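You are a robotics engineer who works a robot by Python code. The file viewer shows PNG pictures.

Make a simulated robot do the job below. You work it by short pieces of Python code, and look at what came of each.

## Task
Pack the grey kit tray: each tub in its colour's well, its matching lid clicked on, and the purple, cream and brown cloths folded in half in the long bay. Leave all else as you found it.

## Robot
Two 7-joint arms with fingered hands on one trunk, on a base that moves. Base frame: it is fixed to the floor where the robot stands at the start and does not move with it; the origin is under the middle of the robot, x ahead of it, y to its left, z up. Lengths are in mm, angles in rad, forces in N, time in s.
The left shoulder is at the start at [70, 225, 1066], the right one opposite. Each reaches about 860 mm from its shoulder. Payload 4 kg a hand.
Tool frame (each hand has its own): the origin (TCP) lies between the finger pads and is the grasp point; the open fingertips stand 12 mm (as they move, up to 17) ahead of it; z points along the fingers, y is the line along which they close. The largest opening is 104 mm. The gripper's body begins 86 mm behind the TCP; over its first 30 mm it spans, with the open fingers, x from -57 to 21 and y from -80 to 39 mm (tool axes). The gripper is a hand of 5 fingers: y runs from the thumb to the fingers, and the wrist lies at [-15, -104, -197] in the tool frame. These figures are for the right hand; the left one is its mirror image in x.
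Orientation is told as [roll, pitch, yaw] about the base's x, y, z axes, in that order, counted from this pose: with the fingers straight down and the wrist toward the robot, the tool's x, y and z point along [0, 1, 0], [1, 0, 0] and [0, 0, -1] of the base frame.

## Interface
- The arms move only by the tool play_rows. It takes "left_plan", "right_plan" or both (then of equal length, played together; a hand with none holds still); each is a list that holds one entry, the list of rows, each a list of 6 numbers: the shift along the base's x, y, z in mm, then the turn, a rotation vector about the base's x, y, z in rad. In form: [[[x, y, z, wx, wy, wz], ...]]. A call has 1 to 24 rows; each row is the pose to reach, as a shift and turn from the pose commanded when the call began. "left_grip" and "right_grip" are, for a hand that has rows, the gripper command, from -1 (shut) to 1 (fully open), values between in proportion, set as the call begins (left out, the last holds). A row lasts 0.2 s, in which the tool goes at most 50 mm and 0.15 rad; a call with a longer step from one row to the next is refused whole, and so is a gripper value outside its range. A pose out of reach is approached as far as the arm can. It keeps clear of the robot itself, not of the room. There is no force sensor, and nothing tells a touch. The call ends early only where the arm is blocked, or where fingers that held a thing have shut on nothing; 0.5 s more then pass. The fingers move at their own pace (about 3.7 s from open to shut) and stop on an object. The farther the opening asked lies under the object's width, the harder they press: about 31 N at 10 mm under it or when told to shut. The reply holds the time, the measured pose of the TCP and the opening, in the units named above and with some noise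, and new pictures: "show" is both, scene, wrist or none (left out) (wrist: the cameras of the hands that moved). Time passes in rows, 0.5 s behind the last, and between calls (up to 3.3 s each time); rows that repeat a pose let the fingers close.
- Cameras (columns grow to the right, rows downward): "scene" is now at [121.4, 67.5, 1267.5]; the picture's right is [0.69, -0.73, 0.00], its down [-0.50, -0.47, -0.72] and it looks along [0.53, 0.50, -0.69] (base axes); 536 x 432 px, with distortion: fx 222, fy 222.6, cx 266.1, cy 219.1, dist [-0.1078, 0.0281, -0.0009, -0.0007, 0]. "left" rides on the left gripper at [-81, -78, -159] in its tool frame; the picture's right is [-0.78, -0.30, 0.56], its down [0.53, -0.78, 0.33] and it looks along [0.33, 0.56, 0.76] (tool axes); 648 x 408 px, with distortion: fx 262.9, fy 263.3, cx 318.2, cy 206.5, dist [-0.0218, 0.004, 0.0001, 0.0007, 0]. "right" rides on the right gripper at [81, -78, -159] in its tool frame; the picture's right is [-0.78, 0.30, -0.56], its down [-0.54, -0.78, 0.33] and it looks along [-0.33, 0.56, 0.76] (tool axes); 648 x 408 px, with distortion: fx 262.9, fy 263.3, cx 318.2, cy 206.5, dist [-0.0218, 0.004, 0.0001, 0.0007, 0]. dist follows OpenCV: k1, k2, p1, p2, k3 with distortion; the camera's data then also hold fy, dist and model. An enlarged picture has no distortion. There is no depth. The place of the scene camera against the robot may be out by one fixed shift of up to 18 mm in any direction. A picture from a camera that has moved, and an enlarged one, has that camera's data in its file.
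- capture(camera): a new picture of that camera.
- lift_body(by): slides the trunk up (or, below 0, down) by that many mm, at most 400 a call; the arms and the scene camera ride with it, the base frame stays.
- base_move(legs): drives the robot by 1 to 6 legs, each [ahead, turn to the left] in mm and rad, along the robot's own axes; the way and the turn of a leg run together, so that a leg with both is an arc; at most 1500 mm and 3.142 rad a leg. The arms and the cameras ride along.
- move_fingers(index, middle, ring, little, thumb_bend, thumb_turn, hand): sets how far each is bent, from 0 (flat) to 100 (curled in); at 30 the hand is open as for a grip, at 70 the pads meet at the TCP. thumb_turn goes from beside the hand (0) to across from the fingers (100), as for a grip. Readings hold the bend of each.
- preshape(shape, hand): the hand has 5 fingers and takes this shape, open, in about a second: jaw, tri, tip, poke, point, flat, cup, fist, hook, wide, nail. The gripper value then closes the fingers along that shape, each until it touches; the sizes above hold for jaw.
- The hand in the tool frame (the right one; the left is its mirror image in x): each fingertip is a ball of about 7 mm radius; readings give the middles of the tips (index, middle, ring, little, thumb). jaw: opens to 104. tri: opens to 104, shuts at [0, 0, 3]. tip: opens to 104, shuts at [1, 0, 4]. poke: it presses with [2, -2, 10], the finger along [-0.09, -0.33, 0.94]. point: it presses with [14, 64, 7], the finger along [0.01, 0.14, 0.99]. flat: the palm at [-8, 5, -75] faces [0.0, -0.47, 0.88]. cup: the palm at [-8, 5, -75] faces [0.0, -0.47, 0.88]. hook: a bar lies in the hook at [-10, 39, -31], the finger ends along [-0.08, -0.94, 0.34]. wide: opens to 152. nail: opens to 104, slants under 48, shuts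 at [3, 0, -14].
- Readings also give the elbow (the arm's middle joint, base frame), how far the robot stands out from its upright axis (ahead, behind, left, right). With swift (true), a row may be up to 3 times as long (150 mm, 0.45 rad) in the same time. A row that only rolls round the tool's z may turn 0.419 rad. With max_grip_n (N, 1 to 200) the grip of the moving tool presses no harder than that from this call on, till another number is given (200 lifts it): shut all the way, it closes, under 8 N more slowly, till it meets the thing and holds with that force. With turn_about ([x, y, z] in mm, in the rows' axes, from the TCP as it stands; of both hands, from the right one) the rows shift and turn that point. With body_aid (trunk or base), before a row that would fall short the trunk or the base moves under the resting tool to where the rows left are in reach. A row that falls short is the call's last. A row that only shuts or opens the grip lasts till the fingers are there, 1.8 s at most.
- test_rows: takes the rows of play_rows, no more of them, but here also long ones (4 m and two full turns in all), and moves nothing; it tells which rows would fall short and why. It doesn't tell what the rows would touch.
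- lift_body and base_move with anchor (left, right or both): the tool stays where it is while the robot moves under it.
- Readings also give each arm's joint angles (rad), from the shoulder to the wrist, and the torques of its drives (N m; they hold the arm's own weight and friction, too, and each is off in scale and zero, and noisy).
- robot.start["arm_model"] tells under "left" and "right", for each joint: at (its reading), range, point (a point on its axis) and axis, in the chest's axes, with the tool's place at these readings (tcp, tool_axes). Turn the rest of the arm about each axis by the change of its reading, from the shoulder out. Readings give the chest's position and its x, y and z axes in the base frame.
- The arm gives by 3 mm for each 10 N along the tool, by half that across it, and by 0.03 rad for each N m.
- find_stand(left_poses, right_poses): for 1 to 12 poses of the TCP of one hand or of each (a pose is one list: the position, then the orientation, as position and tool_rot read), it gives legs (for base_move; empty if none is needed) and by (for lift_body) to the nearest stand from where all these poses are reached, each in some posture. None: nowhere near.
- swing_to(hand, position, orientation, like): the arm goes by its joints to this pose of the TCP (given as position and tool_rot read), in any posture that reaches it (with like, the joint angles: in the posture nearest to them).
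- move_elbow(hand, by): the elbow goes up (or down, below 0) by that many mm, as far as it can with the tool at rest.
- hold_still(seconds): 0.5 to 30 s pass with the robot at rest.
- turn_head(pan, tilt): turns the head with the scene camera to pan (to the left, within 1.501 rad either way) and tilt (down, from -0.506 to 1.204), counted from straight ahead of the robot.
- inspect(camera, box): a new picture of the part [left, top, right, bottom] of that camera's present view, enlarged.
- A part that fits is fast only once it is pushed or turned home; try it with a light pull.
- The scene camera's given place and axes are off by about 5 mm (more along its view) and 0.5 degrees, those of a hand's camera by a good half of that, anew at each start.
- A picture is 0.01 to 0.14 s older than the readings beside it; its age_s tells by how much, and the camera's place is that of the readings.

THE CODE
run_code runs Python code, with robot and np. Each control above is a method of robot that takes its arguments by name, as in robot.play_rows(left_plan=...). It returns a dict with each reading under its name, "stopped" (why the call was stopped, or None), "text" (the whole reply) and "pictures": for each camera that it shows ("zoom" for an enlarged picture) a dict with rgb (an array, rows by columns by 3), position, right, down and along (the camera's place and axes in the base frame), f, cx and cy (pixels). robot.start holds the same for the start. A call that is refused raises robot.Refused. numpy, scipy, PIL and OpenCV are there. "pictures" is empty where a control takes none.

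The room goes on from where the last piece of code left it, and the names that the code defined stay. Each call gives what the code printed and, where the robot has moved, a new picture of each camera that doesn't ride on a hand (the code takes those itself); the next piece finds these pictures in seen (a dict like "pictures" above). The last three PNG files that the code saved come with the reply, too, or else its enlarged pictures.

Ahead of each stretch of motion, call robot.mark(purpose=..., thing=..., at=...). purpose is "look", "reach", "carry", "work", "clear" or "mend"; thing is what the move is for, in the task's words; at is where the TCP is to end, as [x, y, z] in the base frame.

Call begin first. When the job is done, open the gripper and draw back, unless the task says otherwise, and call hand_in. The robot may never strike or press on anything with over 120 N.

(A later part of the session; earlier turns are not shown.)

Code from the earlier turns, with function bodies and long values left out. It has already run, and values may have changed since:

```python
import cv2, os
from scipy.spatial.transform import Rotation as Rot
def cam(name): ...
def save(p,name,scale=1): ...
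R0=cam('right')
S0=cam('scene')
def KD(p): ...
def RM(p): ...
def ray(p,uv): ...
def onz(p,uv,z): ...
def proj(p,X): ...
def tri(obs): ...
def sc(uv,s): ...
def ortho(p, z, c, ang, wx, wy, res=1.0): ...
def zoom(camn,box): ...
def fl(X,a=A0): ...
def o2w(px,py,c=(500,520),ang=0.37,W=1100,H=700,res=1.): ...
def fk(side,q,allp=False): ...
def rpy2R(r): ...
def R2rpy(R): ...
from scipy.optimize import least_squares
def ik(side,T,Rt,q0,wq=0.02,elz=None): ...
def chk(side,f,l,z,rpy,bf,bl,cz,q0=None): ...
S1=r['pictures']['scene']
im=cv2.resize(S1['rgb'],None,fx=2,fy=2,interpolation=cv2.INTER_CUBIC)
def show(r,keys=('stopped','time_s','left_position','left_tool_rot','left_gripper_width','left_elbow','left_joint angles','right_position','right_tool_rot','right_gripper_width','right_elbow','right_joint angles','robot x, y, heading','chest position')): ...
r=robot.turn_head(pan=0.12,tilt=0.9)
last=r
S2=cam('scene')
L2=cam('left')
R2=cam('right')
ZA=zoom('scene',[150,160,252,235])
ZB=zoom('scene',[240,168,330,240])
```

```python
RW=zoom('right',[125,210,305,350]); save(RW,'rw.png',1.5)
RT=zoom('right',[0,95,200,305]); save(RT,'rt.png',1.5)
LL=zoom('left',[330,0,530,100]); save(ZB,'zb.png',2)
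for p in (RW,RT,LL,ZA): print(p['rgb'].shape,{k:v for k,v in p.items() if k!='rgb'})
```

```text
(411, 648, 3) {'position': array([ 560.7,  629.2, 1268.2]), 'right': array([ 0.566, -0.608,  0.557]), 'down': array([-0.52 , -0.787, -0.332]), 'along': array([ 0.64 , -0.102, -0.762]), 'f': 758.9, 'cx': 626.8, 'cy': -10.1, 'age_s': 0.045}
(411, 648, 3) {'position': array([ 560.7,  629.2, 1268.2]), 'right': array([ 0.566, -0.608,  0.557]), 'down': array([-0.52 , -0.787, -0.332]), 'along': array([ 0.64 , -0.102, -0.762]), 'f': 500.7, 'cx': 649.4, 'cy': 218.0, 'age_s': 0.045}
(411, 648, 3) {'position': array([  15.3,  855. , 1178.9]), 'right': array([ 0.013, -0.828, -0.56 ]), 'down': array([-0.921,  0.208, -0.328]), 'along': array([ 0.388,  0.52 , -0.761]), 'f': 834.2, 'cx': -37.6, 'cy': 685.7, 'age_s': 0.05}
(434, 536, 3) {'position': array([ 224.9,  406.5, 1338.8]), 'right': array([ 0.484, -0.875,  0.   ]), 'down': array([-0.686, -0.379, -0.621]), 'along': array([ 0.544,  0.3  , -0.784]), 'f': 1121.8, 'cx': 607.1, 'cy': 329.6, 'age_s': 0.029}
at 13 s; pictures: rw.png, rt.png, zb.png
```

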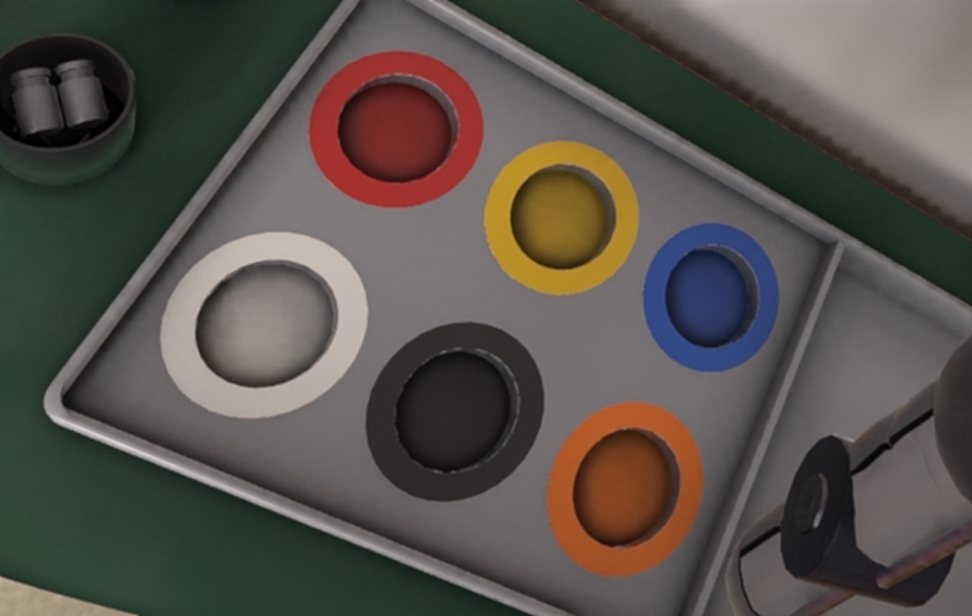

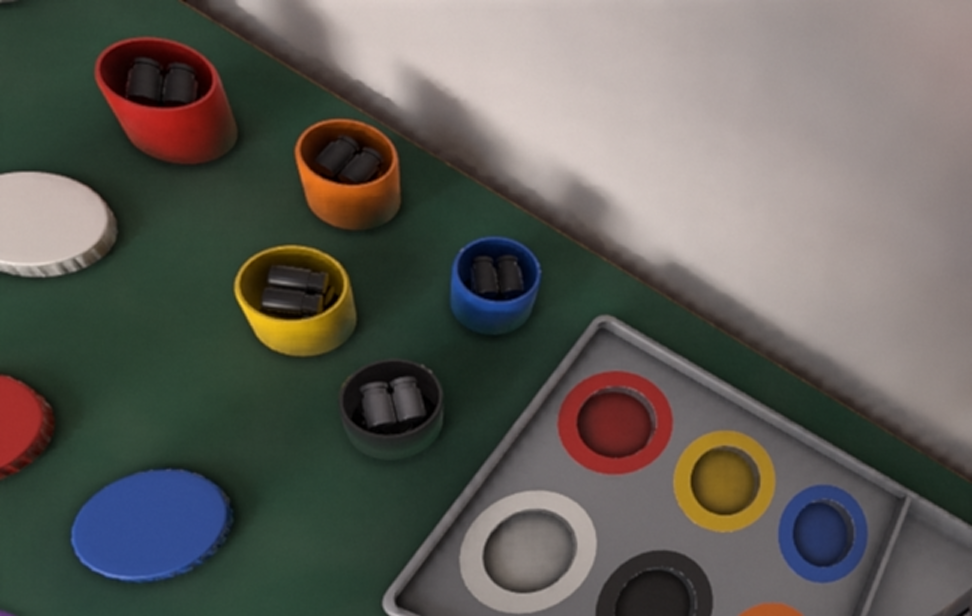

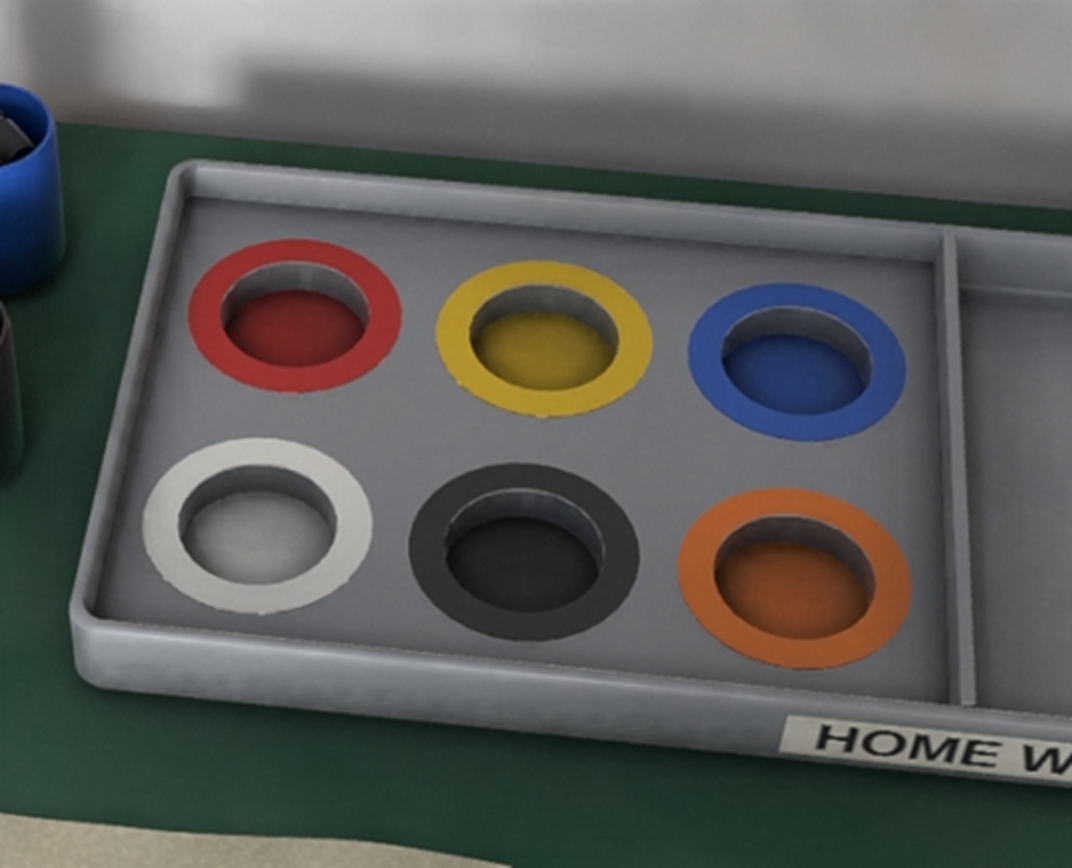

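```python
from scipy.ndimage import map_coordinates, gaussian_filter
def circ(c,r,n=72,a0=0,a1=2*np.pi,N=None):
    t=np.linspace(a0,a1,n,endpoint=False)
    P=np.stack([r*np.cos(t),r*np.sin(t),0*t],1)
    if N is not None: P=Rot.align_vectors([N],[[0,0,1]])[0].apply(P)
    return P+np.array(c,float)
def edges(p,c,r,w=5,n=72,a0=0,a1=2*np.pi,thr=4,N=None):
    if '_g' not in p: p['_g']=gaussian_filter(np.sqrt(p['rgb'].astype(float))*16,(0.7,0.7,0))
    im=p['_g']; H,W=im.shape[:2]
    U=proj(p,circ(c,r,n,a0,a1,N)); U2=proj(p,circ(c,r,n,a0+1e-3,a1+1e-3,N)); U3=proj(p,circ(c,r*1.01,n,a0,a1,N))
    T=U2-U; T/=np.linalg.norm(T,axis=1)[:,None]; Nn=np.stack([T[:,1],-T[:,0]],1); Nn*=np.sign(((U3-U)*Nn).sum(1))[:,None]
    s=np.arange(-w-1,w+1.01,0.25); out=[]
    for u,nn,tt in zip(U,Nn,T):
        P=u+s[:,None]*nn
        if P[:,0].min()<1 or P[:,1].min()<1 or P[:,0].max()>W-2 or P[:,1].max()>H-2: continue
        v=sum(np.stack([map_coordinates(im[...,k],[P[:,1]+j*tt[1],P[:,0]+j*tt[0]],order=1) for k in range(3)],1) for j in (-1,0,1))/3
        g=np.linalg.norm(v[8:]-v[:-8],axis=1)/2; ss=s[4:-4]
        gw=g*np.exp(-0.5*(ss/(w*1.2))**2); i=gw.argmax()
        if g[i]<thr or i==0 or i==len(g)-1: continue
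        j=slice(max(i-3,0),i+4); out.append(u+nn*(ss[j]*g[j]**3).sum()/(g[j]**3).sum())
    return np.array(out)
def backz(p,U,z):
    K,d=KD(p)
    n=cv2.undistortPointsIter(np.array(U,float).reshape(-1,1,2),K,d,None,None,(cv2.TERM_CRITERIA_COUNT|cv2.TERM_CRITERIA_EPS,50,1e-9))[:,0]
    V=np.c_[n,np.ones(len(n))]@RM(p); o=np.array(p['position'],float)
    return o+V*((z-o[2])/V[:,2])[:,None]
def fitc(p,c,r,ws=(8,4,2.5),fixr=False,**kw):
    c=np.array(c,float)
    for w in ws:
        E=edges(p,c,r,w,**kw); X=backz(p,E,c[2])[:,:2]
        s=least_squares(lambda x:np.linalg.norm(X-x[:2],axis=1)-(r if fixr else x[2]),[c[0],c[1],r],loss='cauchy',f_scale=0.3)
        c[:2]=s.x[:2]; r=r if fixr else s.x[2]
    return c,r,E,float(np.median(abs(s.fun)))
def draw(p,cs,name,scale=2,pts=None):
    im=cv2.resize(p['rgb'],None,fx=scale,fy=scale,interpolation=cv2.INTER_CUBIC)
    for c,r in cs:
        U=(proj(p,circ(c,r,48))+.5)*scale-.5
        for u in U:
            if abs(u).max()<5000: cv2.circle(im,(int(round(u[0])),int(round(u[1]))),1,(0,255,255),-1)
    if pts is not None:
        for u in (proj(p,pts)+.5)*scale-.5: cv2.drawMarker(im,(int(round(u[0])),int(round(u[1]))),(255,0,255),cv2.MARKER_CROSS,12,1)
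    if name: save(im,name)
    return im
wS={'red':(295,315),'yellow':(544,338),'blue':(797,361),'white':(258,525),'black':(524,551),'orange':(795,578)}
wR={'red':(396,128),'yellow':(562,217),'blue':(711,297),'white':(264,324),'black':(455,411),'orange':(625,488)}
FIT={}
for k in wS:
    a=fitc(ZB,onz(ZB,sc(wS[k],2),805),31); b=fitc(RW,onz(RW,sc(wR[k],1.5),805),31)
    ai=fitc(ZB,a[0],21,ws=(4,2)); bi=fitc(RW,b[0],21,ws=(4,2))
    FIT['well',k]={'S':(ZB,a),'R':(RW,b)}
    print(k,a[0],round(a[1],2),round(ai[1],2),'|',b[0],round(b[1],2),round(bi[1],2),tri([(ZB,proj(ZB,a[0])[0]),(RW,proj(RW,b[0])[0])]))
tS={'white':(209,134),'red':(473,201),'orange':(697,193),'yellow':(720,338),'black':(896,413),'blue':(938,243)}
tR={'red':(157,74),'orange':(347,153),'yellow':(292,284),'black':(392,399),'blue':(496,270)}
for k in tS:
    a=fitc(ZA,onz(ZA,sc(tS[k],2),835),20,ws=(3,2)); FIT['tub',k]={'S':(ZA,a)}
    print('tub',k,a[0],round(a[1],2),end=' | ')
    if k in tR:
        b=fitc(RT,onz(RT,sc(tR[k],1.5),835),20,ws=(3,2)); FIT['tub',k]['R']=(RT,b)
        print(b[0],round(b[1],2),tri([(ZA,proj(ZA,a[0])[0]),(RT,proj(RT,b[0])[0])]))
    else: print()
lS={'yellow':(220,382),'orange':(122,533),'white':(432,429),'black':(303,590),'red':(480,634),'blue':(711,674)}
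for k in lS:
    a=fitc(ZA,onz(ZA,sc(lS[k],2),799),24,ws=(3,2)); FIT['lid',k]={'S':(ZA,a)}; print('lid',k,a[0],round(a[1],2))
draw(ZA,[v['S'][1][:2] for k,v in FIT.items() if k[0]!='well'],'a.png')
draw(RT,[v['R'][1][:2] for k,v in FIT.items() if 'R' in v],'b.png')
save(LL,'ll.png',1.5)
```

```text
red [689.389 667.961 805.   ] 30.71 21.47 | [693.391 667.709 805.   ] 30.37 20.79 (array([693.855, 669.063, 800.798]), [1.2, 1.2])
yellow [715.843 601.5   805.   ] 30.66 21.1 | [719.606 601.587 805.   ] 30.46 20.94 (array([720.244, 602.19 , 801.126]), [1.0, 1.0])
blue [741.932 535.039 805.   ] 30.74 20.81 | [745.771 535.395 805.   ] 30.48 20.72 (array([746.656, 535.373, 801.052]), [1.0, 1.0])
white [615.79  638.425 805.   ] 30.81 21.17 | [619.918 638.599 805.   ] 30.65 21.02 (array([619.894, 639.594, 800.298]), [1.1, 1.1])
black [641.937 571.839 805.   ] 30.72 20.77 | [646.05  572.419 805.   ] 30.42 20.57 (array([646.343, 572.615, 800.252]), [1.0, 1.0])
orange [668.232 505.417 805.   ] 30.7 20.99 | [672.211 506.164 805.   ] 30.46 20.9 (array([672.747, 505.673, 800.443]), [0.9, 0.9])
tub white [ 609.386 1022.994  835.   ] 17.94 | 
tub red [627.897 918.55  835.   ] 18.09 | [628.648 913.221 835.   ] 18.88 (array([627.754, 915.36 , 835.413]), [2.2, 2.2])
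tub orange [667.783 854.732 835.   ] 18.06 | [669.427 851.014 835.   ] 19.62 (array([668.778, 853.202, 834.377]), [1.9, 1.9])
tub yellow [613.958 803.978 835.   ] 18.67 | [615.204 801.334 835.   ] 19.54 (array([614.585, 802.747, 834.724]), [1.4, 1.4])
tub black [613.177 735.113 835.   ] 18.62 | [614.584 733.857 835.   ] 17.89 (array([614.23 , 734.848, 834.131]), [0.9, 0.9])
tub blue [686.982 768.745 835.   ] 18.01 | [688.714 767.363 835.   ] 18.6 (array([688.54 , 768.653, 833.802]), [1.0, 1.0])
lid yellow [540.756 968.682 799.   ] 23.29
lid orange [474.05  945.948 799.   ] 23.26
lid white [558.47  890.382 799.   ] 23.31
lid black [484.678 878.197 799.   ] 23.24
lid red [497.574 817.914 799.   ] 23.27
lid blue [519.916 746.033 799.   ] 23.18
at 13 s; pictures: a.png, b.png, ll.png
```

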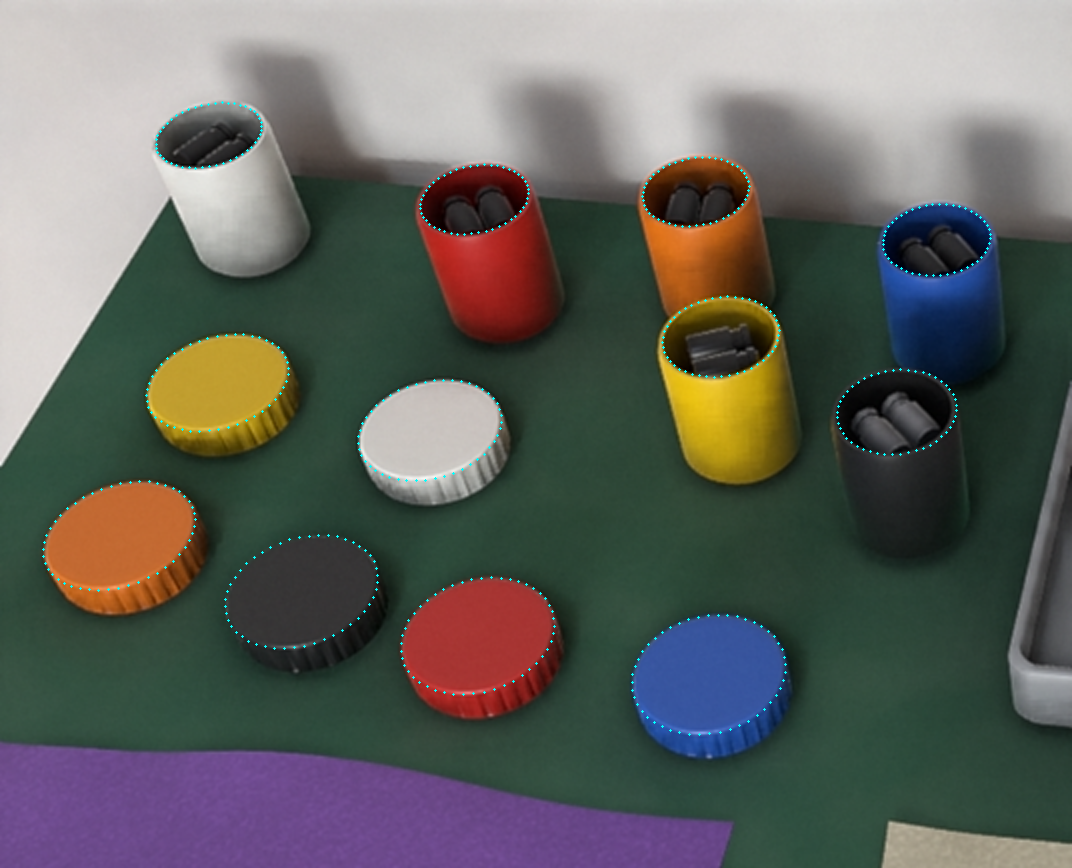

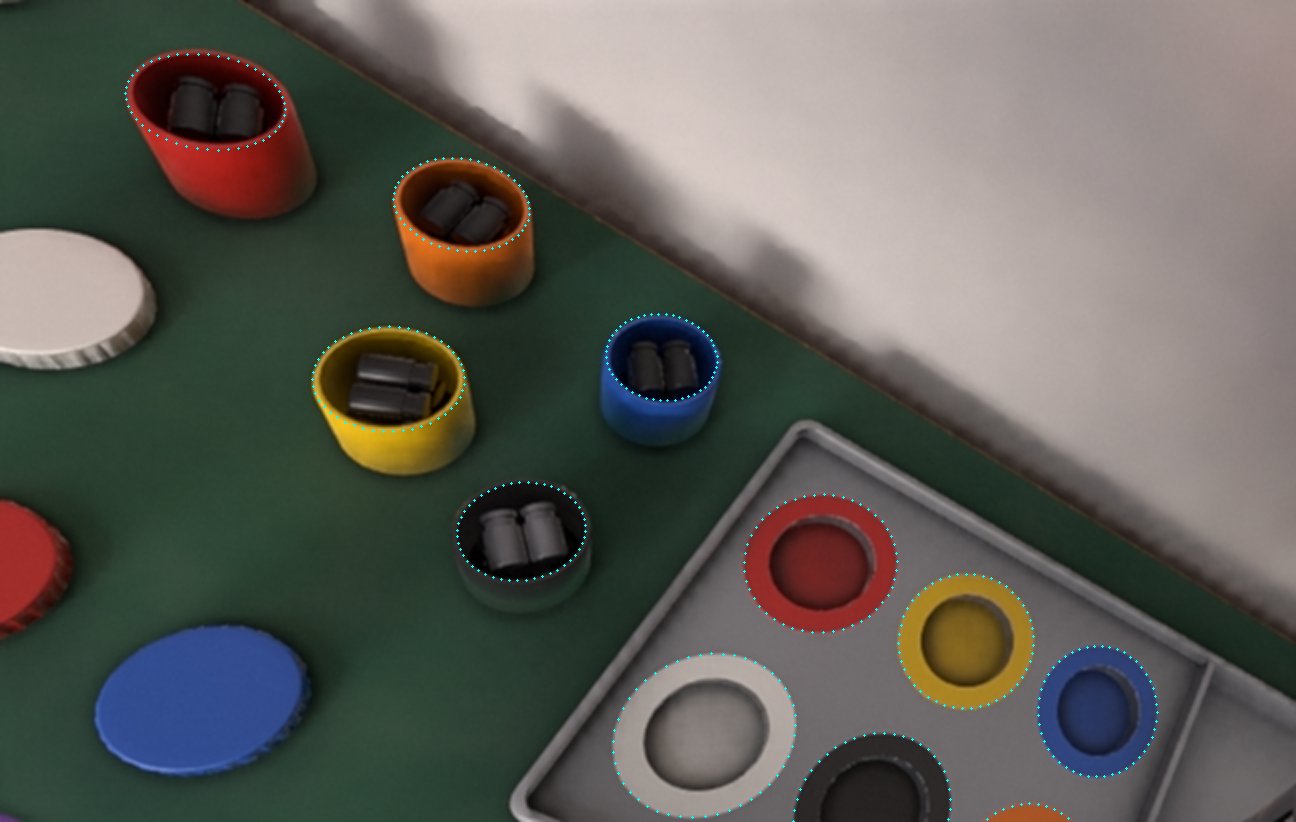

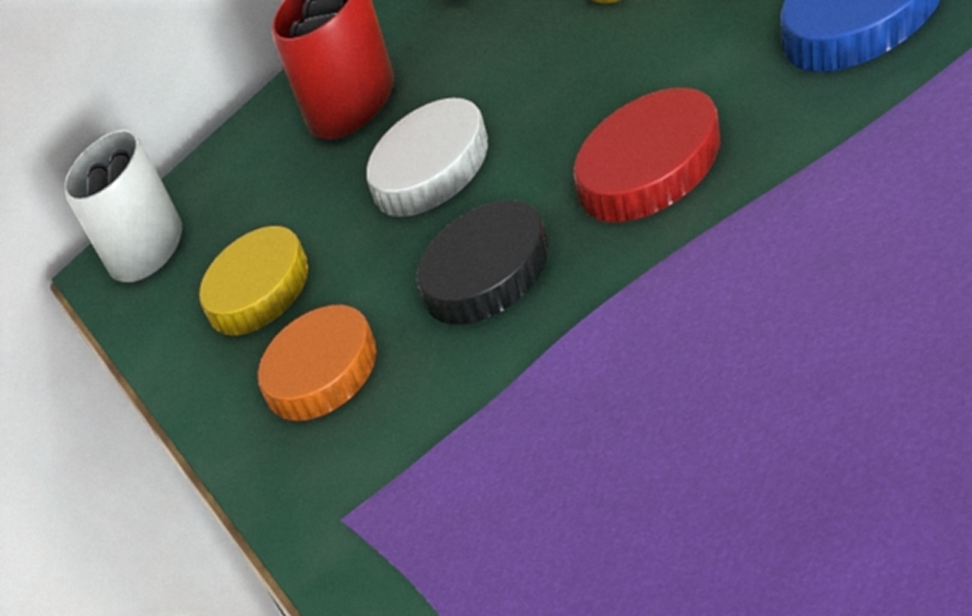

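```python
A=0.3765
RWm=Rot.from_euler('z',A).as_matrix()
def W(X): return np.array(X,float)@RWm      # base -> work (f,l,z)
def B(X): return np.array(X,float)@RWm.T    # work -> base
for k,v in FIT.items(): print(k,[ (c,W(x[1][0])) for c,x in v.items()])
for i in range(4):
    p=cam('left'); print(np.round(p['position'],2),np.round(p['along'],4).tolist())
LW=zoom('left',[280,130,440,270]); save(LW,'lw.png',1.5)
S2b=zoom('scene',[80,150,470,370]); 
c=B([720,320,0]); save(ortho(S2b,781,c,A,1000,640,1.0),'o.png')
print('table back edge',[W(onz(RT,sc(u,1.5),781)) for u in [(185,0),(560,237),(965,485)]])
print('robot',W([102.8,343.4,0]))
```

```text
('well', 'red') [('S', array([886.69 , 367.709, 805.   ])), ('R', array([890.319, 366.003, 805.   ]))]
('well', 'yellow') [('S', array([886.855, 296.176, 805.   ])), ('R', array([890.387, 294.874, 805.   ]))]
('well', 'blue') [('S', array([886.682, 224.779, 805.   ])), ('R', array([890.383, 223.698, 805.   ]))]
('well', 'white') [('S', array([807.386, 367.302, 805.   ])), ('R', array([811.289, 365.946, 805.   ]))]
('well', 'black') [('S', array([807.22 , 295.766, 805.   ])), ('R', array([811.259, 294.793, 805.   ]))]
('well', 'orange') [('S', array([807.253, 224.329, 805.   ])), ('R', array([811.228, 223.56 , 805.   ]))]
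('tub', 'white') [('S', array([942.825, 727.288, 835.   ]))]
('tub', 'red') [('S', array([921.638, 623.354, 835.   ])), ('R', array([920.378, 618.123, 835.   ]))]
('tub', 'orange') [('S', array([935.267, 549.342, 835.   ])), ('R', array([935.429, 545.28 , 835.   ]))]
('tub', 'yellow') [('S', array([866.551, 521.933, 835.   ])), ('R', array([866.738, 519.016, 835.   ]))]
('tub', 'black') [('S', array([840.505, 458.178, 835.   ])), ('R', array([841.353, 456.493, 835.   ]))]
('tub', 'blue') [('S', array([921.507, 462.319, 835.   ])), ('R', array([922.609, 460.396, 835.   ]))]
('lid', 'yellow') [('S', array([859.033, 702.014, 799.   ]))]
('lid', 'orange') [('S', array([788.641, 705.398, 799.   ]))]
('lid', 'white') [('S', array([846.718, 622.685, 799.   ]))]
('lid', 'black') [('S', array([773.615, 638.485, 799.   ]))]
('lid', 'red') [('S', array([763.443, 577.683, 799.   ]))]
('lid', 'blue') [('S', array([757.792, 502.622, 799.   ]))]
[  15.3  855.  1178.9] [0.3883, 0.5203, -0.7607]
[  15.3  855.  1178.9] [0.3883, 0.5203, -0.7607]
[  15.3  855.  1178.9] [0.3883, 0.5203, -0.7607]
[  15.3  855.  1178.9] [0.3883, 0.5203, -0.7607]
table back edge [array([986.363, 670.137, 781.   ]), array([981.719, 455.506, 781.   ]), array([980.247, 126.653, 781.   ])]
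robot [221.857 281.551   0.   ]
at 13 s; pictures: lw.png, o.png
```

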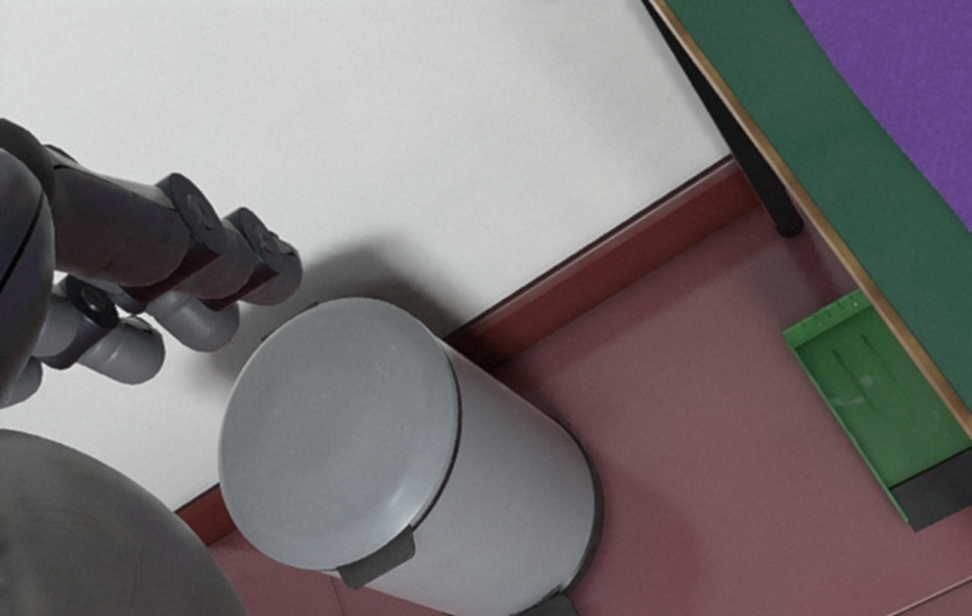

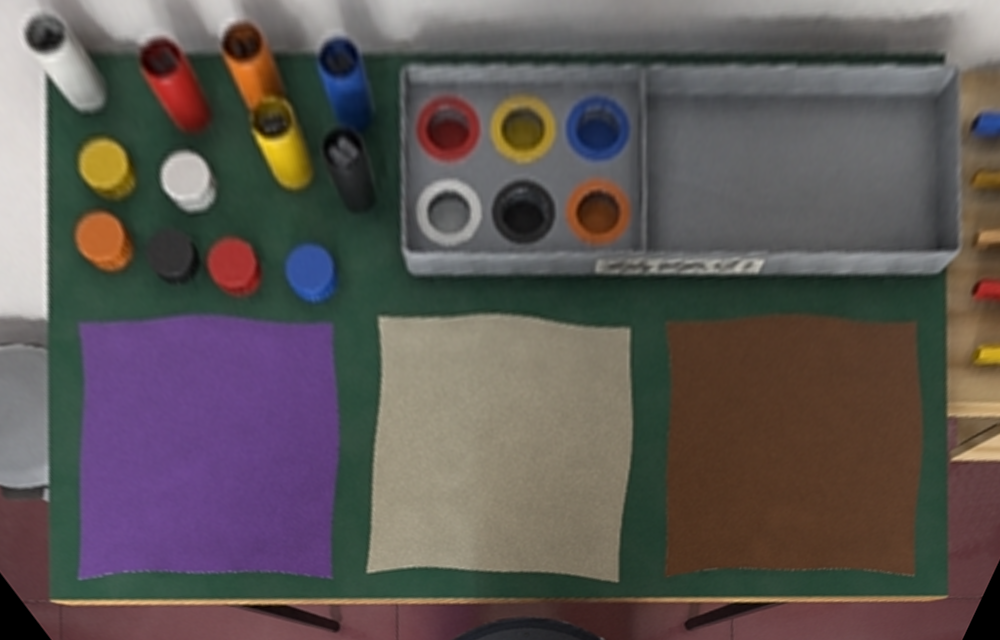

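```python
print('skirting foot',[W(onz(LW,sc(u,1.5),0)) for u in [(500,368),(755,208),(207,546)]])
def onf(p,uv,f):
    o,v=ray(p,uv);o=W(o);v=W(v);return o+v*(f-o[0])/v[0]
print([onf(LW,sc(u,1.5),1010) for u in [(445,337),(728,155)]])
lL={'yellow':(252,272),'orange':(315,355),'white':(425,148),'black':(481,251),'red':(646,143)}
for k in lL:
    b=fitc(LL,onz(LL,sc(lL[k],1.5),799),23.3,ws=(4,2)); FIT['lid',k]['L']=(LL,b); a=FIT['lid',k]['S'][1]
    X,e=tri([(ZA,proj(ZA,a[0])[0]),(LL,proj(LL,b[0])[0])]); print(k,W(b[0]),b[1],W(X),e)
b=fitc(RT,onz(RT,sc((150,522),1.5),799),23.3,ws=(4,2)); FIT['lid','blue']['R']=(RT,b); print(W(b[0]),b[1],W(tri([(ZA,proj(ZA,FIT['lid','blue']['S'][1][0])[0]),(RT,proj(RT,b[0])[0])])[0]))
b=fitc(LL,onz(LL,sc((101,165),1.5),835),19,ws=(3,2)); FIT['tub','white']['L']=(LL,b); print(W(b[0]),b[1],W(tri([(ZA,proj(ZA,FIT['tub','white']['S'][1][0])[0]),(LL,proj(LL,b[0])[0])])[0]))
# table level from cloth corner / table corner
print('purple FL',W(tri([(LL,sc((342,520),1.5)),(S2,(143.5,225.5))])[0]))
print('table FL',W(tri([(LL,sc((51,285),1.5)),(L2,sc((512,77),1.5))])[0]), W(onz(LL,sc((51,285),1.5),781)))
print('cream FL',tri([(ZA,sc((890,821),2)),(R2,sc((101,489),1.5))]),'purple FR',tri([(ZA,sc((733,822),2)),(R2,sc((34,470),1.5))]))
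SW=zoom('scene',[440,100,536,200]); save(SW,'sw.png',1.5)
SL=zoom('scene',[50,200,150,290]); save(SL,'sl.png',1.5)
```

```text
skirting foot [array([ 983.228, 1092.112,    0.   ]), array([983.318, 760.558,   0.   ]), array([ 990.54 , 1553.343,    0.   ])]
[array([1010.   , 1113.091,   82.004]), array([1010.   ,  754.063,   78.389])]
yellow [848.657 697.124 799.   ] 22.611892869701357 [852.806 697.785 800.451] [3.8, 3.8]
orange [780.302 701.105 799.   ] 22.704005139373997 [783.546 701.727 800.393] [3.3, 3.3]
white [835.828 620.369 799.   ] 22.710350463936145 [841.934 620.095 798.936] [3.7, 3.7]
black [764.94  636.541 799.   ] 22.642436258654485 [769.857 636.391 798.831] [3.2, 3.2]
red [754.533 577.497 799.   ] 22.684446777917508 [760.499 576.431 797.803] [3.2, 3.2]
[760.958 499.689 799.   ] 23.211522936851683 [760.756 502.424 794.965]
[930.23  719.423 835.   ] 18.015552073293463 [933.136 720.515 838.038]
purple FL [709.511 731.169 789.621]
table FL [ 328.584  789.488 1178.9  ] [971.489 762.543 781.   ]
cream FL (array([509.197, 672.524, 784.864]), [1.3, 1.3]) purple FR (array([487.821, 716.118, 780.795]), [0.6, 0.6])
at 13 s; pictures: sw.png, sl.png
```

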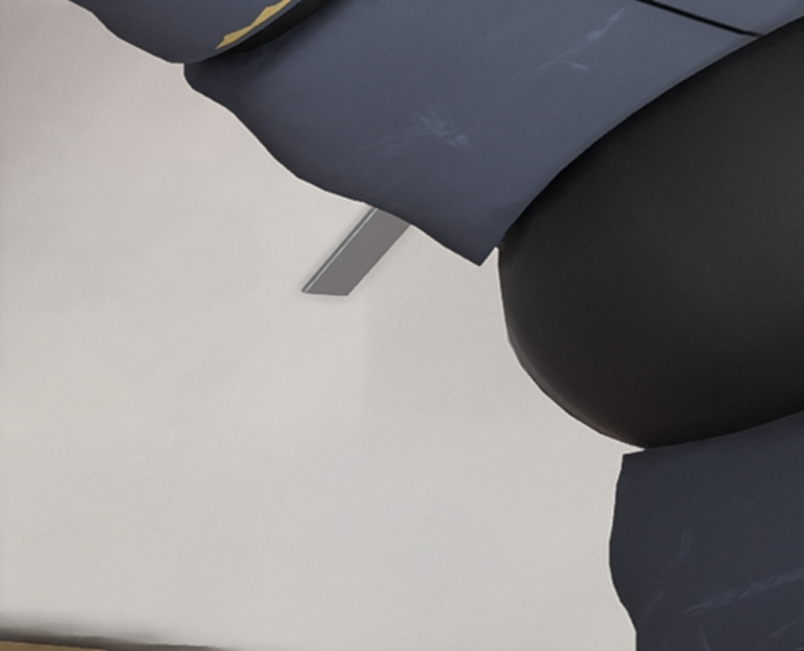

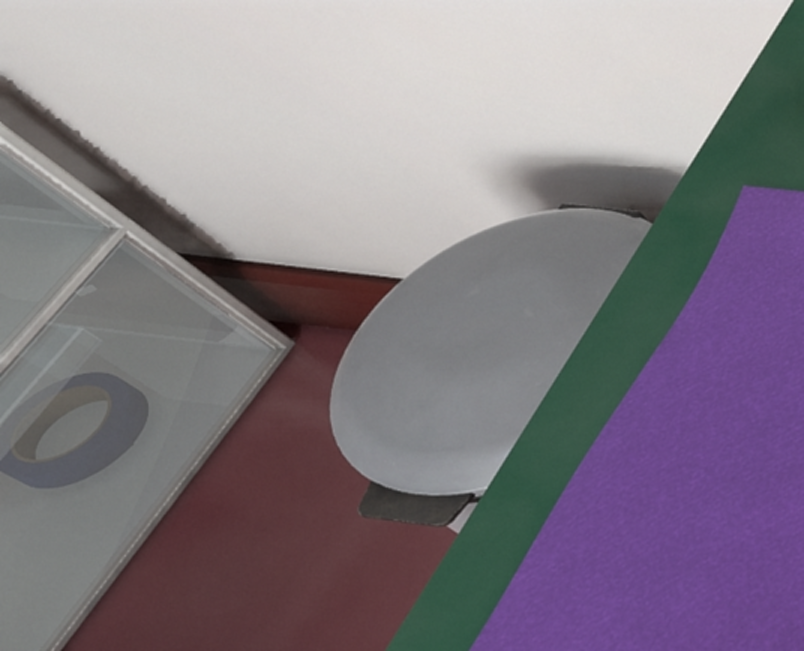

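```python
print('skirt scene',W(onz(SL,sc((325,325),1.5),0)))
X,e=tri([(S0,sc((873,266),2)),(R0,sc((659,112),1.5))]); print('bracket',W(X),e)
X,e=tri([(S0,sc((873,266),2)),(SW,sc((326,294),1.5))]); print('bracket',W(X),e)
X,e=tri([(R0,sc((659,112),1.5)),(SW,sc((326,294),1.5))]); print('bracket',W(X),e)
print('table FR',W(onz(R0,sc((311,84),1.5),781)))
# candidate park pose of the right hand
def camat(side,T,Rt):
    m=1 if side=='right' else -1
    p=dict(R2 if side=='right' else L2); r0=last
    Rt0=rpy2R(r0[side+'_tool_rot']);T0=np.array(r0[side+'_position'])
    M=Rt@Rt0.T
    return dict(position=T+M@(p['position']-T0),right=M@p['right'],down=M@p['down'],along=M@p['along'],f=p['f'],fy=p['fy'],cx=p['cx'],cy=p['cy'],dist=p['dist'])
def RWk(rpy): return RWm@rpy2R(rpy)
def pose(r,side): return np.array(r[side+'_position']),rpy2R(r[side+'_tool_rot'])
def chest(r): 
    return np.array(r['chest position']),np.array(r['chest axes']).T
def ikw(side,Xw,rpy,q0=None,r=None,elz=None):
    r=r or last; c,Rc=chest(r)
    q,e,er,P=ik(side,Rc.T@(B(Xw)-c),Rc.T@RWk(rpy),np.array(r[side+'_joint angles']) if q0 is None else q0,elz=elz)
    return q.round(2),round(e,1),round(er,3),W(Rc@P[3]+c).round(),W(Rc@P[5]+c).round()
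wells=[[890,366,830],[890,224,830],[811,366,830],[811,224,830],[811,224,800]]
for X,rpy in [([720,10,880],[0,0,0.6]),([720,10,880],[0,0,0.9]),([700,0,880],[0,-0.2,0.7]),([700,0,880],[0.25,-0.2,0.6])]:
    pc=camat('right',B(X),RWk(rpy)); print(X,rpy,W(pc['position']),proj(pc,B(wells)).round().tolist(),ikw('right',X,rpy))
```

```text
skirt scene [ 987.626 1713.81     0.   ]
bracket [ 516.38  -102.27  1168.788] [18.5, 18.5]
bracket [ 996.727 -252.062  997.189] [3.0, 3.0]
bracket [ 138.814  370.157 1392.505] [92.0, 92.0]
table FR [ 991.747 -131.198  781.   ]
[720, 10, 880] [0, 0, 0.6] [ 609.283   33.087 1039.644] [[258.0, -26.0], [306.0, 62.0], [202.0, -42.0], [257.0, 60.0], [248.0, 79.0]] (array([ 1.53,  1.29, -1.76,  2.01, -1.81,  0.73, -2.93]), np.float64(0.0), np.float64(0.0), array([ 405., -252., 1142.]), array([ 642.,  -61., 1077.]))
[720, 10, 880] [0, 0, 0.9] [ 607.405   -0.663 1039.644] [[328.0, 22.0], [353.0, 97.0], [285.0, 2.0], [309.0, 85.0], [297.0, 100.0]] (array([ 2.13,  1.09, -2.54,  2.04, -1.77,  0.41, -2.97]), np.float64(26.0), np.float64(0.128), array([ 442., -227., 1222.]), array([ 637.,  -41., 1069.]))
[700, 0, 880] [0, -0.2, 0.7] [ 564.468   -7.507 1020.897] [[267.0, 34.0], [306.0, 99.0], [224.0, 18.0], [267.0, 92.0], [256.0, 108.0]] (array([ 2.12,  1.37, -2.54,  2.1 , -1.86,  0.31, -2.97]), np.float64(7.8), np.float64(0.035), array([ 371., -261., 1178.]), array([ 596.,  -90., 1051.]))
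[700, 0, 880] [0.25, -0.2, 0.6] [ 585.633  -30.337 1035.812] [[252.0, 57.0], [300.0, 107.0], [210.0, 53.0], [259.0, 111.0], [254.0, 128.0]] (array([ 2.1 ,  1.35, -2.54,  2.07, -1.63,  0.28, -2.97]), np.float64(20.6), np.float64(0.105), array([ 375., -260., 1179.]), array([ 602.,  -94., 1045.]))
at 13 s; pictures: none, as the robot has not moved
```

```python
for X,rpy in [([760,20,900],[0,0,0.3]),([780,20,900],[0,0,0.45]),([760,0,900],[0.2,0,0.4]),([740,10,900],[0.15,-0.1,0.35]),([760,0,880],[0,0,0.5])]:
    pc=camat('right',B(X),RWk(rpy)); print(X,rpy,W(pc['position']),proj(pc,B(wells)).round().tolist(),'\n    ',*ikw('right',X,rpy))
print()
for X,rpy in [([595,515,795],[0.2,0,0]),([595,-65,795],[0.2,0,0]),([900,-65,920],[0.2,0,0]),([900,-65,920],[0.2,-0.4,0]),([800,-65,810],[0.2,-0.5,0])]:
    print(X,rpy,*ikw('right',X,rpy)); print('     normal',*ikw('right',X,rpy,q0=np.array([0.8,0.6,-0.3,1.4,0,-1.3,0])))
for X,rpy in [([595,715,795],[-0.2,0,0]),([595,135,795],[-0.2,0,0]),([900,135,920],[-0.2,0,0]),([900,135,920],[-0.2,-0.4,0]),([800,135,810],[-0.2,-0.5,0]),([841,458,825],[0,0,0]),([890,224,830],[0,0,-0.2]),([890,224,830],[0,0,0]),([811,224,830],[0,0,0]),([942,725,825],[0,-0.3,0.3]),([942,725,825],[0,0,0.3])]:
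    print(X,rpy,*ikw('left',X,rpy,q0=np.array([0.8,0.6,0.3,1.4,0.5,-1.3,0])))
```

```text
[760, 20, 900] [0, 0, 0.3] [ 661.051   74.775 1059.644] [[130.0, -49.0], [223.0, 59.0], [44.0, -52.0], [161.0, 78.0], [158.0, 99.0]] 
     [ 1.45  1.18 -1.6   1.98 -2.05  0.92 -2.47] 0.0 0.0 [ 440. -236. 1133.] [ 665.  -25. 1097.]
[780, 20, 900] [0, 0, 0.45] [ 673.976   59.374 1059.644] [[169.0, -33.0], [240.0, 70.0], [89.0, -43.0], [176.0, 81.0], [172.0, 101.0]] 
     [ 1.43  1.14 -1.56  1.86 -1.89  0.86 -2.76] 0.0 0.0 [ 450. -231. 1129.] [ 693.  -39. 1097.]
[760, 0, 900] [0.2, 0, 0.4] [ 669.061   13.913 1072.667] [[167.0, 5.0], [237.0, 78.0], [103.0, 12.0], [182.0, 96.0], [182.0, 115.0]] 
     [ 1.34  1.24 -1.48  1.82 -1.62  0.8  -2.91] 0.0 0.0 [ 418. -246. 1124.] [ 685.  -90. 1090.]
[740, 10, 900] [0.15, -0.1, 0.35] [ 631.352   30.804 1061.37 ] [[163.0, 15.0], [237.0, 87.0], [101.0, 18.0], [186.0, 103.0], [183.0, 122.0]] 
     [ 1.42  1.33 -1.62  2.01 -1.89  0.66 -2.64] 0.0 0.0 [ 393. -256. 1135.] [ 640.  -74. 1081.]
[760, 0, 880] [0, 0, 0.5] [ 652.141   34.025 1039.644] [[196.0, -56.0], [260.0, 45.0], [121.0, -73.0], [198.0, 47.0], [192.0, 69.0]] 
     [ 1.43  1.22 -1.63  1.89 -1.84  0.77 -2.87] 0.0 0.0 [ 427. -242. 1131.] [ 676.  -63. 1077.]

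[595, 515, 795] [0.2, 0, 0] [ 1.19 -0.27 -1.81  1.59 -2.61  1.54 -1.09] 0.0 0.0 [ 581.  167. 1030.] [491. 461. 985.]
     normal [ 0.54 -0.28 -1.3   1.59 -0.15 -1.67  1.39] 0.0 0.0 [455. 169. 885.] [491. 461. 985.]
[595, -65, 795] [0.2, 0, 0] [ 1.27  1.68 -1.95  2.25 -2.59  0.49 -1.95] 0.0 0.0 [ 275. -271. 1149.] [ 491. -119.  985.]
     normal [-0.31  0.34  0.52  2.25  0.77 -1.45 -0.06] 0.0 0.0 [216. -60. 852.] [ 491. -119.  985.]
[900, -65, 920] [0.2, 0, 0] [ 1.35  0.96 -1.34  1.29 -1.76  0.91 -2.73] 0.0 0.0 [ 495. -199. 1110.] [ 796. -119. 1110.]
     normal [ 0.82  0.42  0.01  1.29  0.57 -1.51 -0.01] 0.0 0.0 [527. -75. 960.] [ 796. -119. 1110.]
[900, -65, 920] [0.2, -0.4, 0] [ 1.32  1.14 -1.53  1.57 -2.28  0.41 -2.23] 0.0 0.0 [ 446. -231. 1113.] [ 730. -119. 1055.]
     normal [ 0.52  0.47  0.08  1.57  0.68 -1.09 -0.04] 0.0 0.0 [458. -90. 906.] [ 730. -119. 1055.]
[800, -65, 810] [0.2, -0.5, 0] [ 0.1   1.06 -0.43  1.79 -2.83  0.34 -2.19] 0.0 0.0 [ 331. -225.  985.] [ 617. -119.  927.]
     normal [-0.01  0.53  0.13  1.79  0.79 -0.68 -0.07] 0.0 0.0 [ 312. -111.  868.] [ 617. -119.  927.]
[595, 715, 795] [-0.2, 0, 0] [-0.16  0.33  0.72  2.04  0.86 -1.58 -0.31] 0.0 0.0 [252. 628. 845.] [491. 769. 985.]
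[595, 135, 795] [-0.2, 0, 0] [ 0.14 -0.23 -1.    1.87 -0.44 -1.6   0.93] 0.0 0.0 [343. 419. 837.] [491. 189. 985.]
[900, 135, 920] [-0.2, 0, 0] [ 1.12 -0.34 -0.67  0.84  0.17 -1.29  0.82] 0.0 0.0 [ 572.  389. 1030.] [ 796.  189. 1110.]
[900, 135, 920] [-0.2, -0.4, 0] [ 0.79 -0.34 -0.65  1.18 -0.32 -1.09  0.83] 0.0 0.0 [520. 391. 946.] [ 730.  189. 1055.]
[800, 135, 810] [-0.2, -0.5, 0] [ 0.3  -0.31 -0.71  1.43 -0.73 -0.89  0.93] 0.0 0.0 [396. 396. 859.] [617. 189. 927.]
[841, 458, 825] [0, 0, 0] [ 0.59  0.28 -0.42  1.63  0.23 -1.46  0.42] 0.0 0.0 [480. 593. 895.] [ 737.  473. 1022.]
[890, 224, 830] [0, 0, -0.2] [ 0.93 -0.12 -0.77  1.05  0.22 -1.26  0.55] 0.0 0.0 [559. 457. 968.] [ 791.  259. 1027.]
[890, 224, 830] [0, 0, 0] [ 0.89 -0.22 -0.65  1.01 -0.02 -1.34  0.68] 0.0 0.0 [547. 426. 962.] [ 786.  239. 1027.]
[811, 224, 830] [0, 0, 0] [ 0.71 -0.14 -0.75  1.41 -0.06 -1.55  0.75] 0.0 0.0 [510. 451. 913.] [ 707.  239. 1027.]
[942, 725, 825] [0, -0.3, 0.3] [ 0.65  0.33  0.09  1.16  0.14 -0.91  0.09] 0.0 0.0 [492. 621. 915.] [787. 693. 983.]
[942, 725, 825] [0, 0, 0.3] [ 0.9   0.36 -0.    0.86  0.19 -1.14  0.05] 0.0 0.0 [541. 628. 975.] [ 838.  708. 1022.]
at 13 s; pictures: none, as the robot has not moved
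```

```python
c,Rc=chest(last); q0=np.array(last['right_joint angles'])
for X,rpy in [([720,10,890],[0,-0.3,0.7]),([700,0,900],[0,-0.3,0.6])]:
    pc=camat('right',B(X),RWk(rpy)); s=ikw('right',X,rpy,q0=np.array([0.4,0.6,0.1,1.8,0.6,-1.2,0]))
    print(X,rpy,W(pc['position']),proj(pc,B(wells)).round().tolist(),'\n    ',*s)
    for t in np.linspace(0,1,9):
        T,Rt,P,_=fk('right',q0+(s[0]-q0)*t,True); print('   ',W(Rc@T+c).round(),W(Rc@(T+Rt@[0,70,0])+c).round(),W(Rc@(T+Rt@[100,-80,-170])+c).round(),W(Rc@P[3]+c).round())
    print('  flipped',*ikw('right',X,rpy))
```

```text
[720, 10, 890] [0, -0.3, 0.7] [ 574.124   -6.22  1019.362] [[246.0, 60.0], [286.0, 122.0], [202.0, 44.0], [245.0, 115.0], [235.0, 131.0]] 
     [ 0.11  0.62  0.18  2.04  1.16 -1.31 -0.45] 0.0 0.0 [ 344. -135.  888.] [ 609. -103. 1048.]
    [ 831.  299. 1109.] [ 901.  299. 1109.] [ 750.  398. 1279.] [ 610.    6. 1227.]
    [ 750.  410. 1115.] [ 814.  426. 1092.] [ 748.  364. 1322.] [ 615.  -11. 1163.]
    [ 711.  435. 1217.] [ 759.  471. 1182.] [ 794.  275. 1330.] [ 607.  -28. 1099.]
    [ 754.  360. 1316.] [ 784.  414. 1283.] [ 846.  175. 1264.] [ 586.  -46. 1040.]
    [ 845.  227. 1323.] [ 861.  294. 1309.] [ 855.  104. 1150.] [552. -64. 987.]
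    [ 914.  100. 1228.] [ 929.  168. 1239.] [ 807.   71. 1046.] [508. -82. 944.]
    [ 914.   24. 1084.] [ 940.   83. 1112.] [724.  58. 993.] [ 457. -100.  912.]
    [842.   3. 958.] [883.  50. 989.] [635.  40. 994.] [ 401. -118.  893.]
    [719.  10. 890.] [770.  53. 911.] [ 558.    5. 1029.] [ 343. -135.  888.]
  flipped [ 2.1   1.34 -2.54  2.07 -1.85  0.18 -2.97] 5.9 0.027 [ 379. -259. 1181.] [ 604.  -93. 1046.]
[700, 0, 900] [0, -0.3, 0.6] [ 553.233   -1.575 1029.362] [[227.0, 51.0], [273.0, 113.0], [183.0, 37.0], [234.0, 110.0], [224.0, 126.0]] 
     [ 0.03  0.63  0.25  2.15  1.1  -1.31 -0.33] 0.0 0.0 [ 321. -139.  887.] [ 578. -102. 1058.]
    [ 831.  299. 1109.] [ 901.  299. 1109.] [ 750.  398. 1279.] [ 610.    6. 1227.]
    [ 747.  411. 1114.] [ 811.  428. 1091.] [ 746.  364. 1322.] [ 615.  -11. 1159.]
    [ 704.  434. 1218.] [ 752.  470. 1182.] [ 790.  274. 1327.] [ 606.  -29. 1093.]
    [ 744.  356. 1317.] [ 772.  411. 1284.] [ 838.  174. 1260.] [ 582.  -48. 1032.]
    [ 830.  220. 1325.] [ 844.  288. 1313.] [ 843.  104. 1147.] [545. -66. 978.]
    [ 894.   93. 1233.] [ 908.  160. 1248.] [ 791.   72. 1048.] [497. -85. 935.]
    [ 893.   16. 1094.] [ 919.   72. 1127.] [ 707.   59. 1000.] [ 442. -104.  905.]
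    [821.  -7. 971.] [ 865.   36. 1005.] [ 617.   41. 1004.] [ 382. -122.  889.]
    [700.   0. 900.] [755.  38. 921.] [ 539.   12. 1039.] [ 322. -139.  888.]
  flipped [ 1.49  1.52 -1.81  2.15 -1.9   0.36 -2.97] 0.0 0.0 [ 331. -269. 1143.] [ 578. -102. 1058.]
at 13 s; pictures: none, as the robot has not moved
```

```python
from scipy.spatial.transform import Slerp
CMD={s:pose(last,s) for s in ('left','right')}
LOG=[]
def g_of(w): return float(np.clip(2*w/104-1,-1,1))
def dense(side,wps,blend=25,start=None):
    # wps: list of (Xw, rpy in work frame or None); returns dense positions (base) and rotations
    T0,R0_=start or CMD[side]
    P=[np.array(T0)];Rs=[R0_]
    for X,rpy in wps:
        P.append(B(X)); Rs.append(Rs[-1] if rpy is None else (RWk(rpy) if np.ndim(rpy)==1 else rpy))
    P=np.array(P); rv=np.array([Rot.from_matrix(R@R0_.T).as_rotvec() for R in Rs])
    Q=np.c_[P,rv*330]
    pts=[Q[0]]
    for i in range(1,len(Q)-1):
        a=Q[i-1]-Q[i];b=Q[i+1]-Q[i];la=np.linalg.norm(a);lb=np.linalg.norm(b)
        bl=blend[i-1] if np.ndim(blend) else blend
        d=min(bl,la*0.5 if i>1 else la*0.8,lb*0.5 if i<len(Q)-2 else lb*0.8)
        p0=Q[i]+a/max(la,1e-9)*d;p2=Q[i]+b/max(lb,1e-9)*d
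        for t in np.linspace(0,1,12): pts.append((1-t)**2*p0+2*t*(1-t)*Q[i]+t*t*p2)
    pts.append(Q[-1]); pts=np.array(pts)
    d=np.diff(pts,axis=0); s=np.r_[0,np.cumsum(np.maximum(np.linalg.norm(d[:,:3],axis=1),np.linalg.norm(d[:,3:],axis=1))+1e-9)]
    return pts,s
def prof(n,ramp):
    v=np.ones(n); k=min(ramp,n//2)
    for i in range(k): v[i]=v[n-1-i]=(i+1)/(k+1)
    return np.cumsum(v)/v.sum(),1/v.sum()
def nrows(L,step,ramp=2):
    n=1
    while prof(n,ramp)[1]*L>step: n+=1
    return n
def mkrows(side,wps,n,blend=25,ramp=2):
    pts,s=dense(side,wps,blend); u=prof(n,ramp)[0]*s[-1]
    Q=np.stack([np.interp(u,s,pts[:,k]) for k in range(6)],1)
    return np.c_[Q[:,:3]-CMD[side][0],Q[:,3:]/330]
def plan(left=None,right=None,step=42,blend=25,ramp=2,n=None):
    w={k:v for k,v in (('left',left),('right',right)) if v is not None}
    n=n or max(nrows(dense(k,v,blend)[1][-1],step,ramp) for k,v in w.items())
    return {k:mkrows(k,v,n,blend,ramp) for k,v in w.items()}
def test(pl):
    r=robot.test_rows(**{k+'_plan':[v.tolist()] for k,v in pl.items()}); print(r['text'][:900]); return r
def play(pl,lg=None,rg=None,quiet=False,**kw):
    global last
    a={k+'_plan':[np.round(v,5).tolist()] for k,v in pl.items()}
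    if lg is not None: a['left_grip']=g_of(lg)
    if rg is not None: a['right_grip']=g_of(rg)
    r=robot.play_rows(**a,**kw); last=r; LOG.append(r)
    for k,v in pl.items():
        CMD[k]=(CMD[k][0]+v[-1,:3],Rot.from_rotvec(v[-1,3:]).as_matrix()@CMD[k][1])
        T,R=pose(r,k); e=W(T-CMD[k][0]); er=W(Rot.from_matrix(R@CMD[k][1].T).as_rotvec())
        if not quiet or r['stopped']: print(k,'at',W(T).round(1),'err',e.round(1),er.round(3),'w',r[k+'_gripper_width'],'elbow',W(r[k+'_elbow']).round(),'t',r['time_s'])
    if r['stopped']: print('STOPPED',r['stopped'],'\n',r['text']); raise RuntimeError('stopped')
    return r
def hold(side,n): return {s:np.zeros((n,6)) for s in ([side] if isinstance(side,str) else side)}
def mark(p,thing,Xw): robot.mark(purpose=p,thing=thing,at=[round(float(x),1) for x in B(Xw)])
pl=plan(left=[([800,490,940],[0,0,0]),([841,458,890],[0,0,0])],right=[([730,20,960],[0,-0.2,0.35]),([720,5,900],[0,-0.3,0.45])],blend=60)
print(len(pl['left'])); t=test(pl); print(t.keys())
```

```text
17
left hand would fall short: row 17 (row 17: joint 1, 2 at its end (1 is at the shoulder); short by 12.0 mm and 0.0 rad; another posture of the arm reaches the last pose; with body_aid the robot looks for a place from which the rows are in reach)
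left fingertips at the last pose, as now bent (base frame): [[670.0, 751.0, 887.0], [665.0, 767.0, 886.0], [660.0, 783.0, 890.0], [651.0, 796.0, 909.0], [559.0, 713.0, 888.0]]
right fingertips at the last pose, as now bent (base frame): [[701.0, 314.0, 914.0], [715.0, 304.0, 914.0], [727.0, 291.0, 918.0], [732.0, 276.0, 935.0], [630.0, 228.0, 881.0]]
dict_keys(['stopped', 'text', 'left hand would fall short', 'left fingertips at the last pose, as now bent (base frame)', 'right fingertips at the last pose, as now bent (base frame)', 'pictures'])
at 13 s; pictures: scene
```

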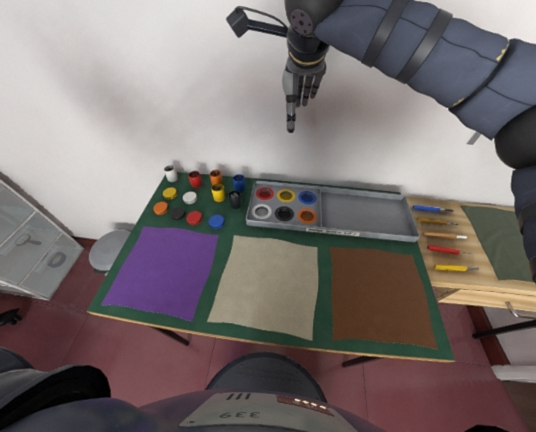

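```python
q0=np.array(last['left_joint angles'])
for qq in ([0.6,0.3,-0.3,1.6,0.3,-1.5,0.4],[0.6,0.6,-0.6,1.6,0.6,-1.5,0.6]):
    s=ikw('left',[841,458,890],[0,0,0],q0=np.array(qq)); print(*s)
    for t in np.linspace(0,1,7):
        T,Rt,P,_=fk('left',q0+(s[0]-q0)*t,True); print('   ',W(Rc@T+c).round(),R2rpy(RWm.T@Rc@Rt).round(2),W(Rc@P[3]+c).round())
for wp in ([([560,620,920],[0,0,0]),([841,458,890],[0,0,0])],[([700,800,930],[0,0,0.2]),([841,458,890],[0,0,0])],[([600,520,900],[0,0,-0.3]),([841,458,890],[0,0,0])]):
    pl=plan(left=wp,blend=80); print(wp); t=test(pl)
```

```text
[ 0.69  0.26 -0.38  1.69  0.26 -1.63  0.39] 0.0 0.0 [505. 588. 914.] [ 737.  473. 1087.]
    [ 405.  872. 1020.] [0.   0.   0.01] [ 115.  751. 1008.]
    [445. 862. 924.] [-0.19  0.07  0.15] [152. 732. 948.]
    [514. 815. 844.] [-0.32  0.17  0.2 ] [208. 709. 900.]
    [602. 741. 797.] [-0.38  0.24  0.17] [278. 682. 869.]
    [694. 649. 791.] [-0.33  0.25  0.11] [357. 653. 861.]
    [777. 553. 825.] [-0.2   0.17  0.05] [435. 621. 877.]
    [842. 461. 891.] [ 0. -0.  0.] [506. 589. 915.]
[ 0.81  0.46 -0.65  1.69  0.47 -1.54  0.63] 0.0 0.0 [516. 648. 955.] [ 737.  473. 1087.]
    [ 405.  872. 1020.] [0.   0.   0.01] [ 115.  751. 1008.]
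    [465. 849. 930.] [-0.22  0.06  0.12] [161. 740. 951.]
    [548. 793. 862.] [-0.37  0.15  0.14] [223. 725. 909.]
    [638. 711. 827.] [-0.42  0.21  0.11] [297. 708. 887.]
    [721. 619. 826.] [-0.37  0.23  0.06] [375. 688. 887.]
    [789. 531. 849.] [-0.22  0.16  0.03] [450. 668. 910.]
    [841. 458. 889.] [-0.  0.  0.] [516. 647. 955.]
[([560, 620, 920], [0, 0, 0]), ([841, 458, 890], [0, 0, 0])]
left hand would fall short: row 7, 8, 9, 10, 11 (row 7: joint 4 at its end (1 is at the shoulder); short by 21.0 mm and 0.0 rad; another posture of the arm reaches the last pose; with body_aid the robot looks for a place from which the rows are in reach)
left fingertips at the last pose, as now bent (base frame): [[670.0, 751.0, 887.0], [665.0, 767.0, 886.0], [660.0, 783.0, 890.0], [651.0, 796.0, 909.0], [559.0, 713.0, 888.0]]
[([700, 800, 930], [0, 0, 0.2]), ([841, 458, 890], [0, 0, 0])]
left hand would fall short: row 19 (row 19: joint 1, 2 at its end (1 is at the shoulder); short by 14.0 mm and 0.0 rad; another posture of the arm reaches the last pose; with body_aid the robot looks for a place from which the rows are in reach)
left fingertips at the last pose, as now bent (base frame): [[670.0, 751.0, 887.0], [665.0, 767.0, 886.0], [660.0, 783.0, 890.0], [651.0, 796.0, 909.0], [559.0, 713.0, 888.0]]
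[([600, 520, 900], [0, 0, -0.3]), ([841, 458, 890], [0, 0, 0])]
left hand would fall short: row 7, 8, 9, 10, 11, 12 (row 7: joint 4 at its end (1 is at the shoulder); short by 16.0 mm and 0.017 rad; another posture of the arm reaches the last pose; with body_aid the robot looks for a place from which the rows are in reach)
left fingertips at the last pose, as now bent (base frame): [[670.0, 751.0, 887.0], [665.0, 767.0, 886.0], [660.0, 783.0, 890.0], [651.0, 796.0, 909.0], [559.0, 713.0, 888.0]]
at 13 s; pictures: scene
```

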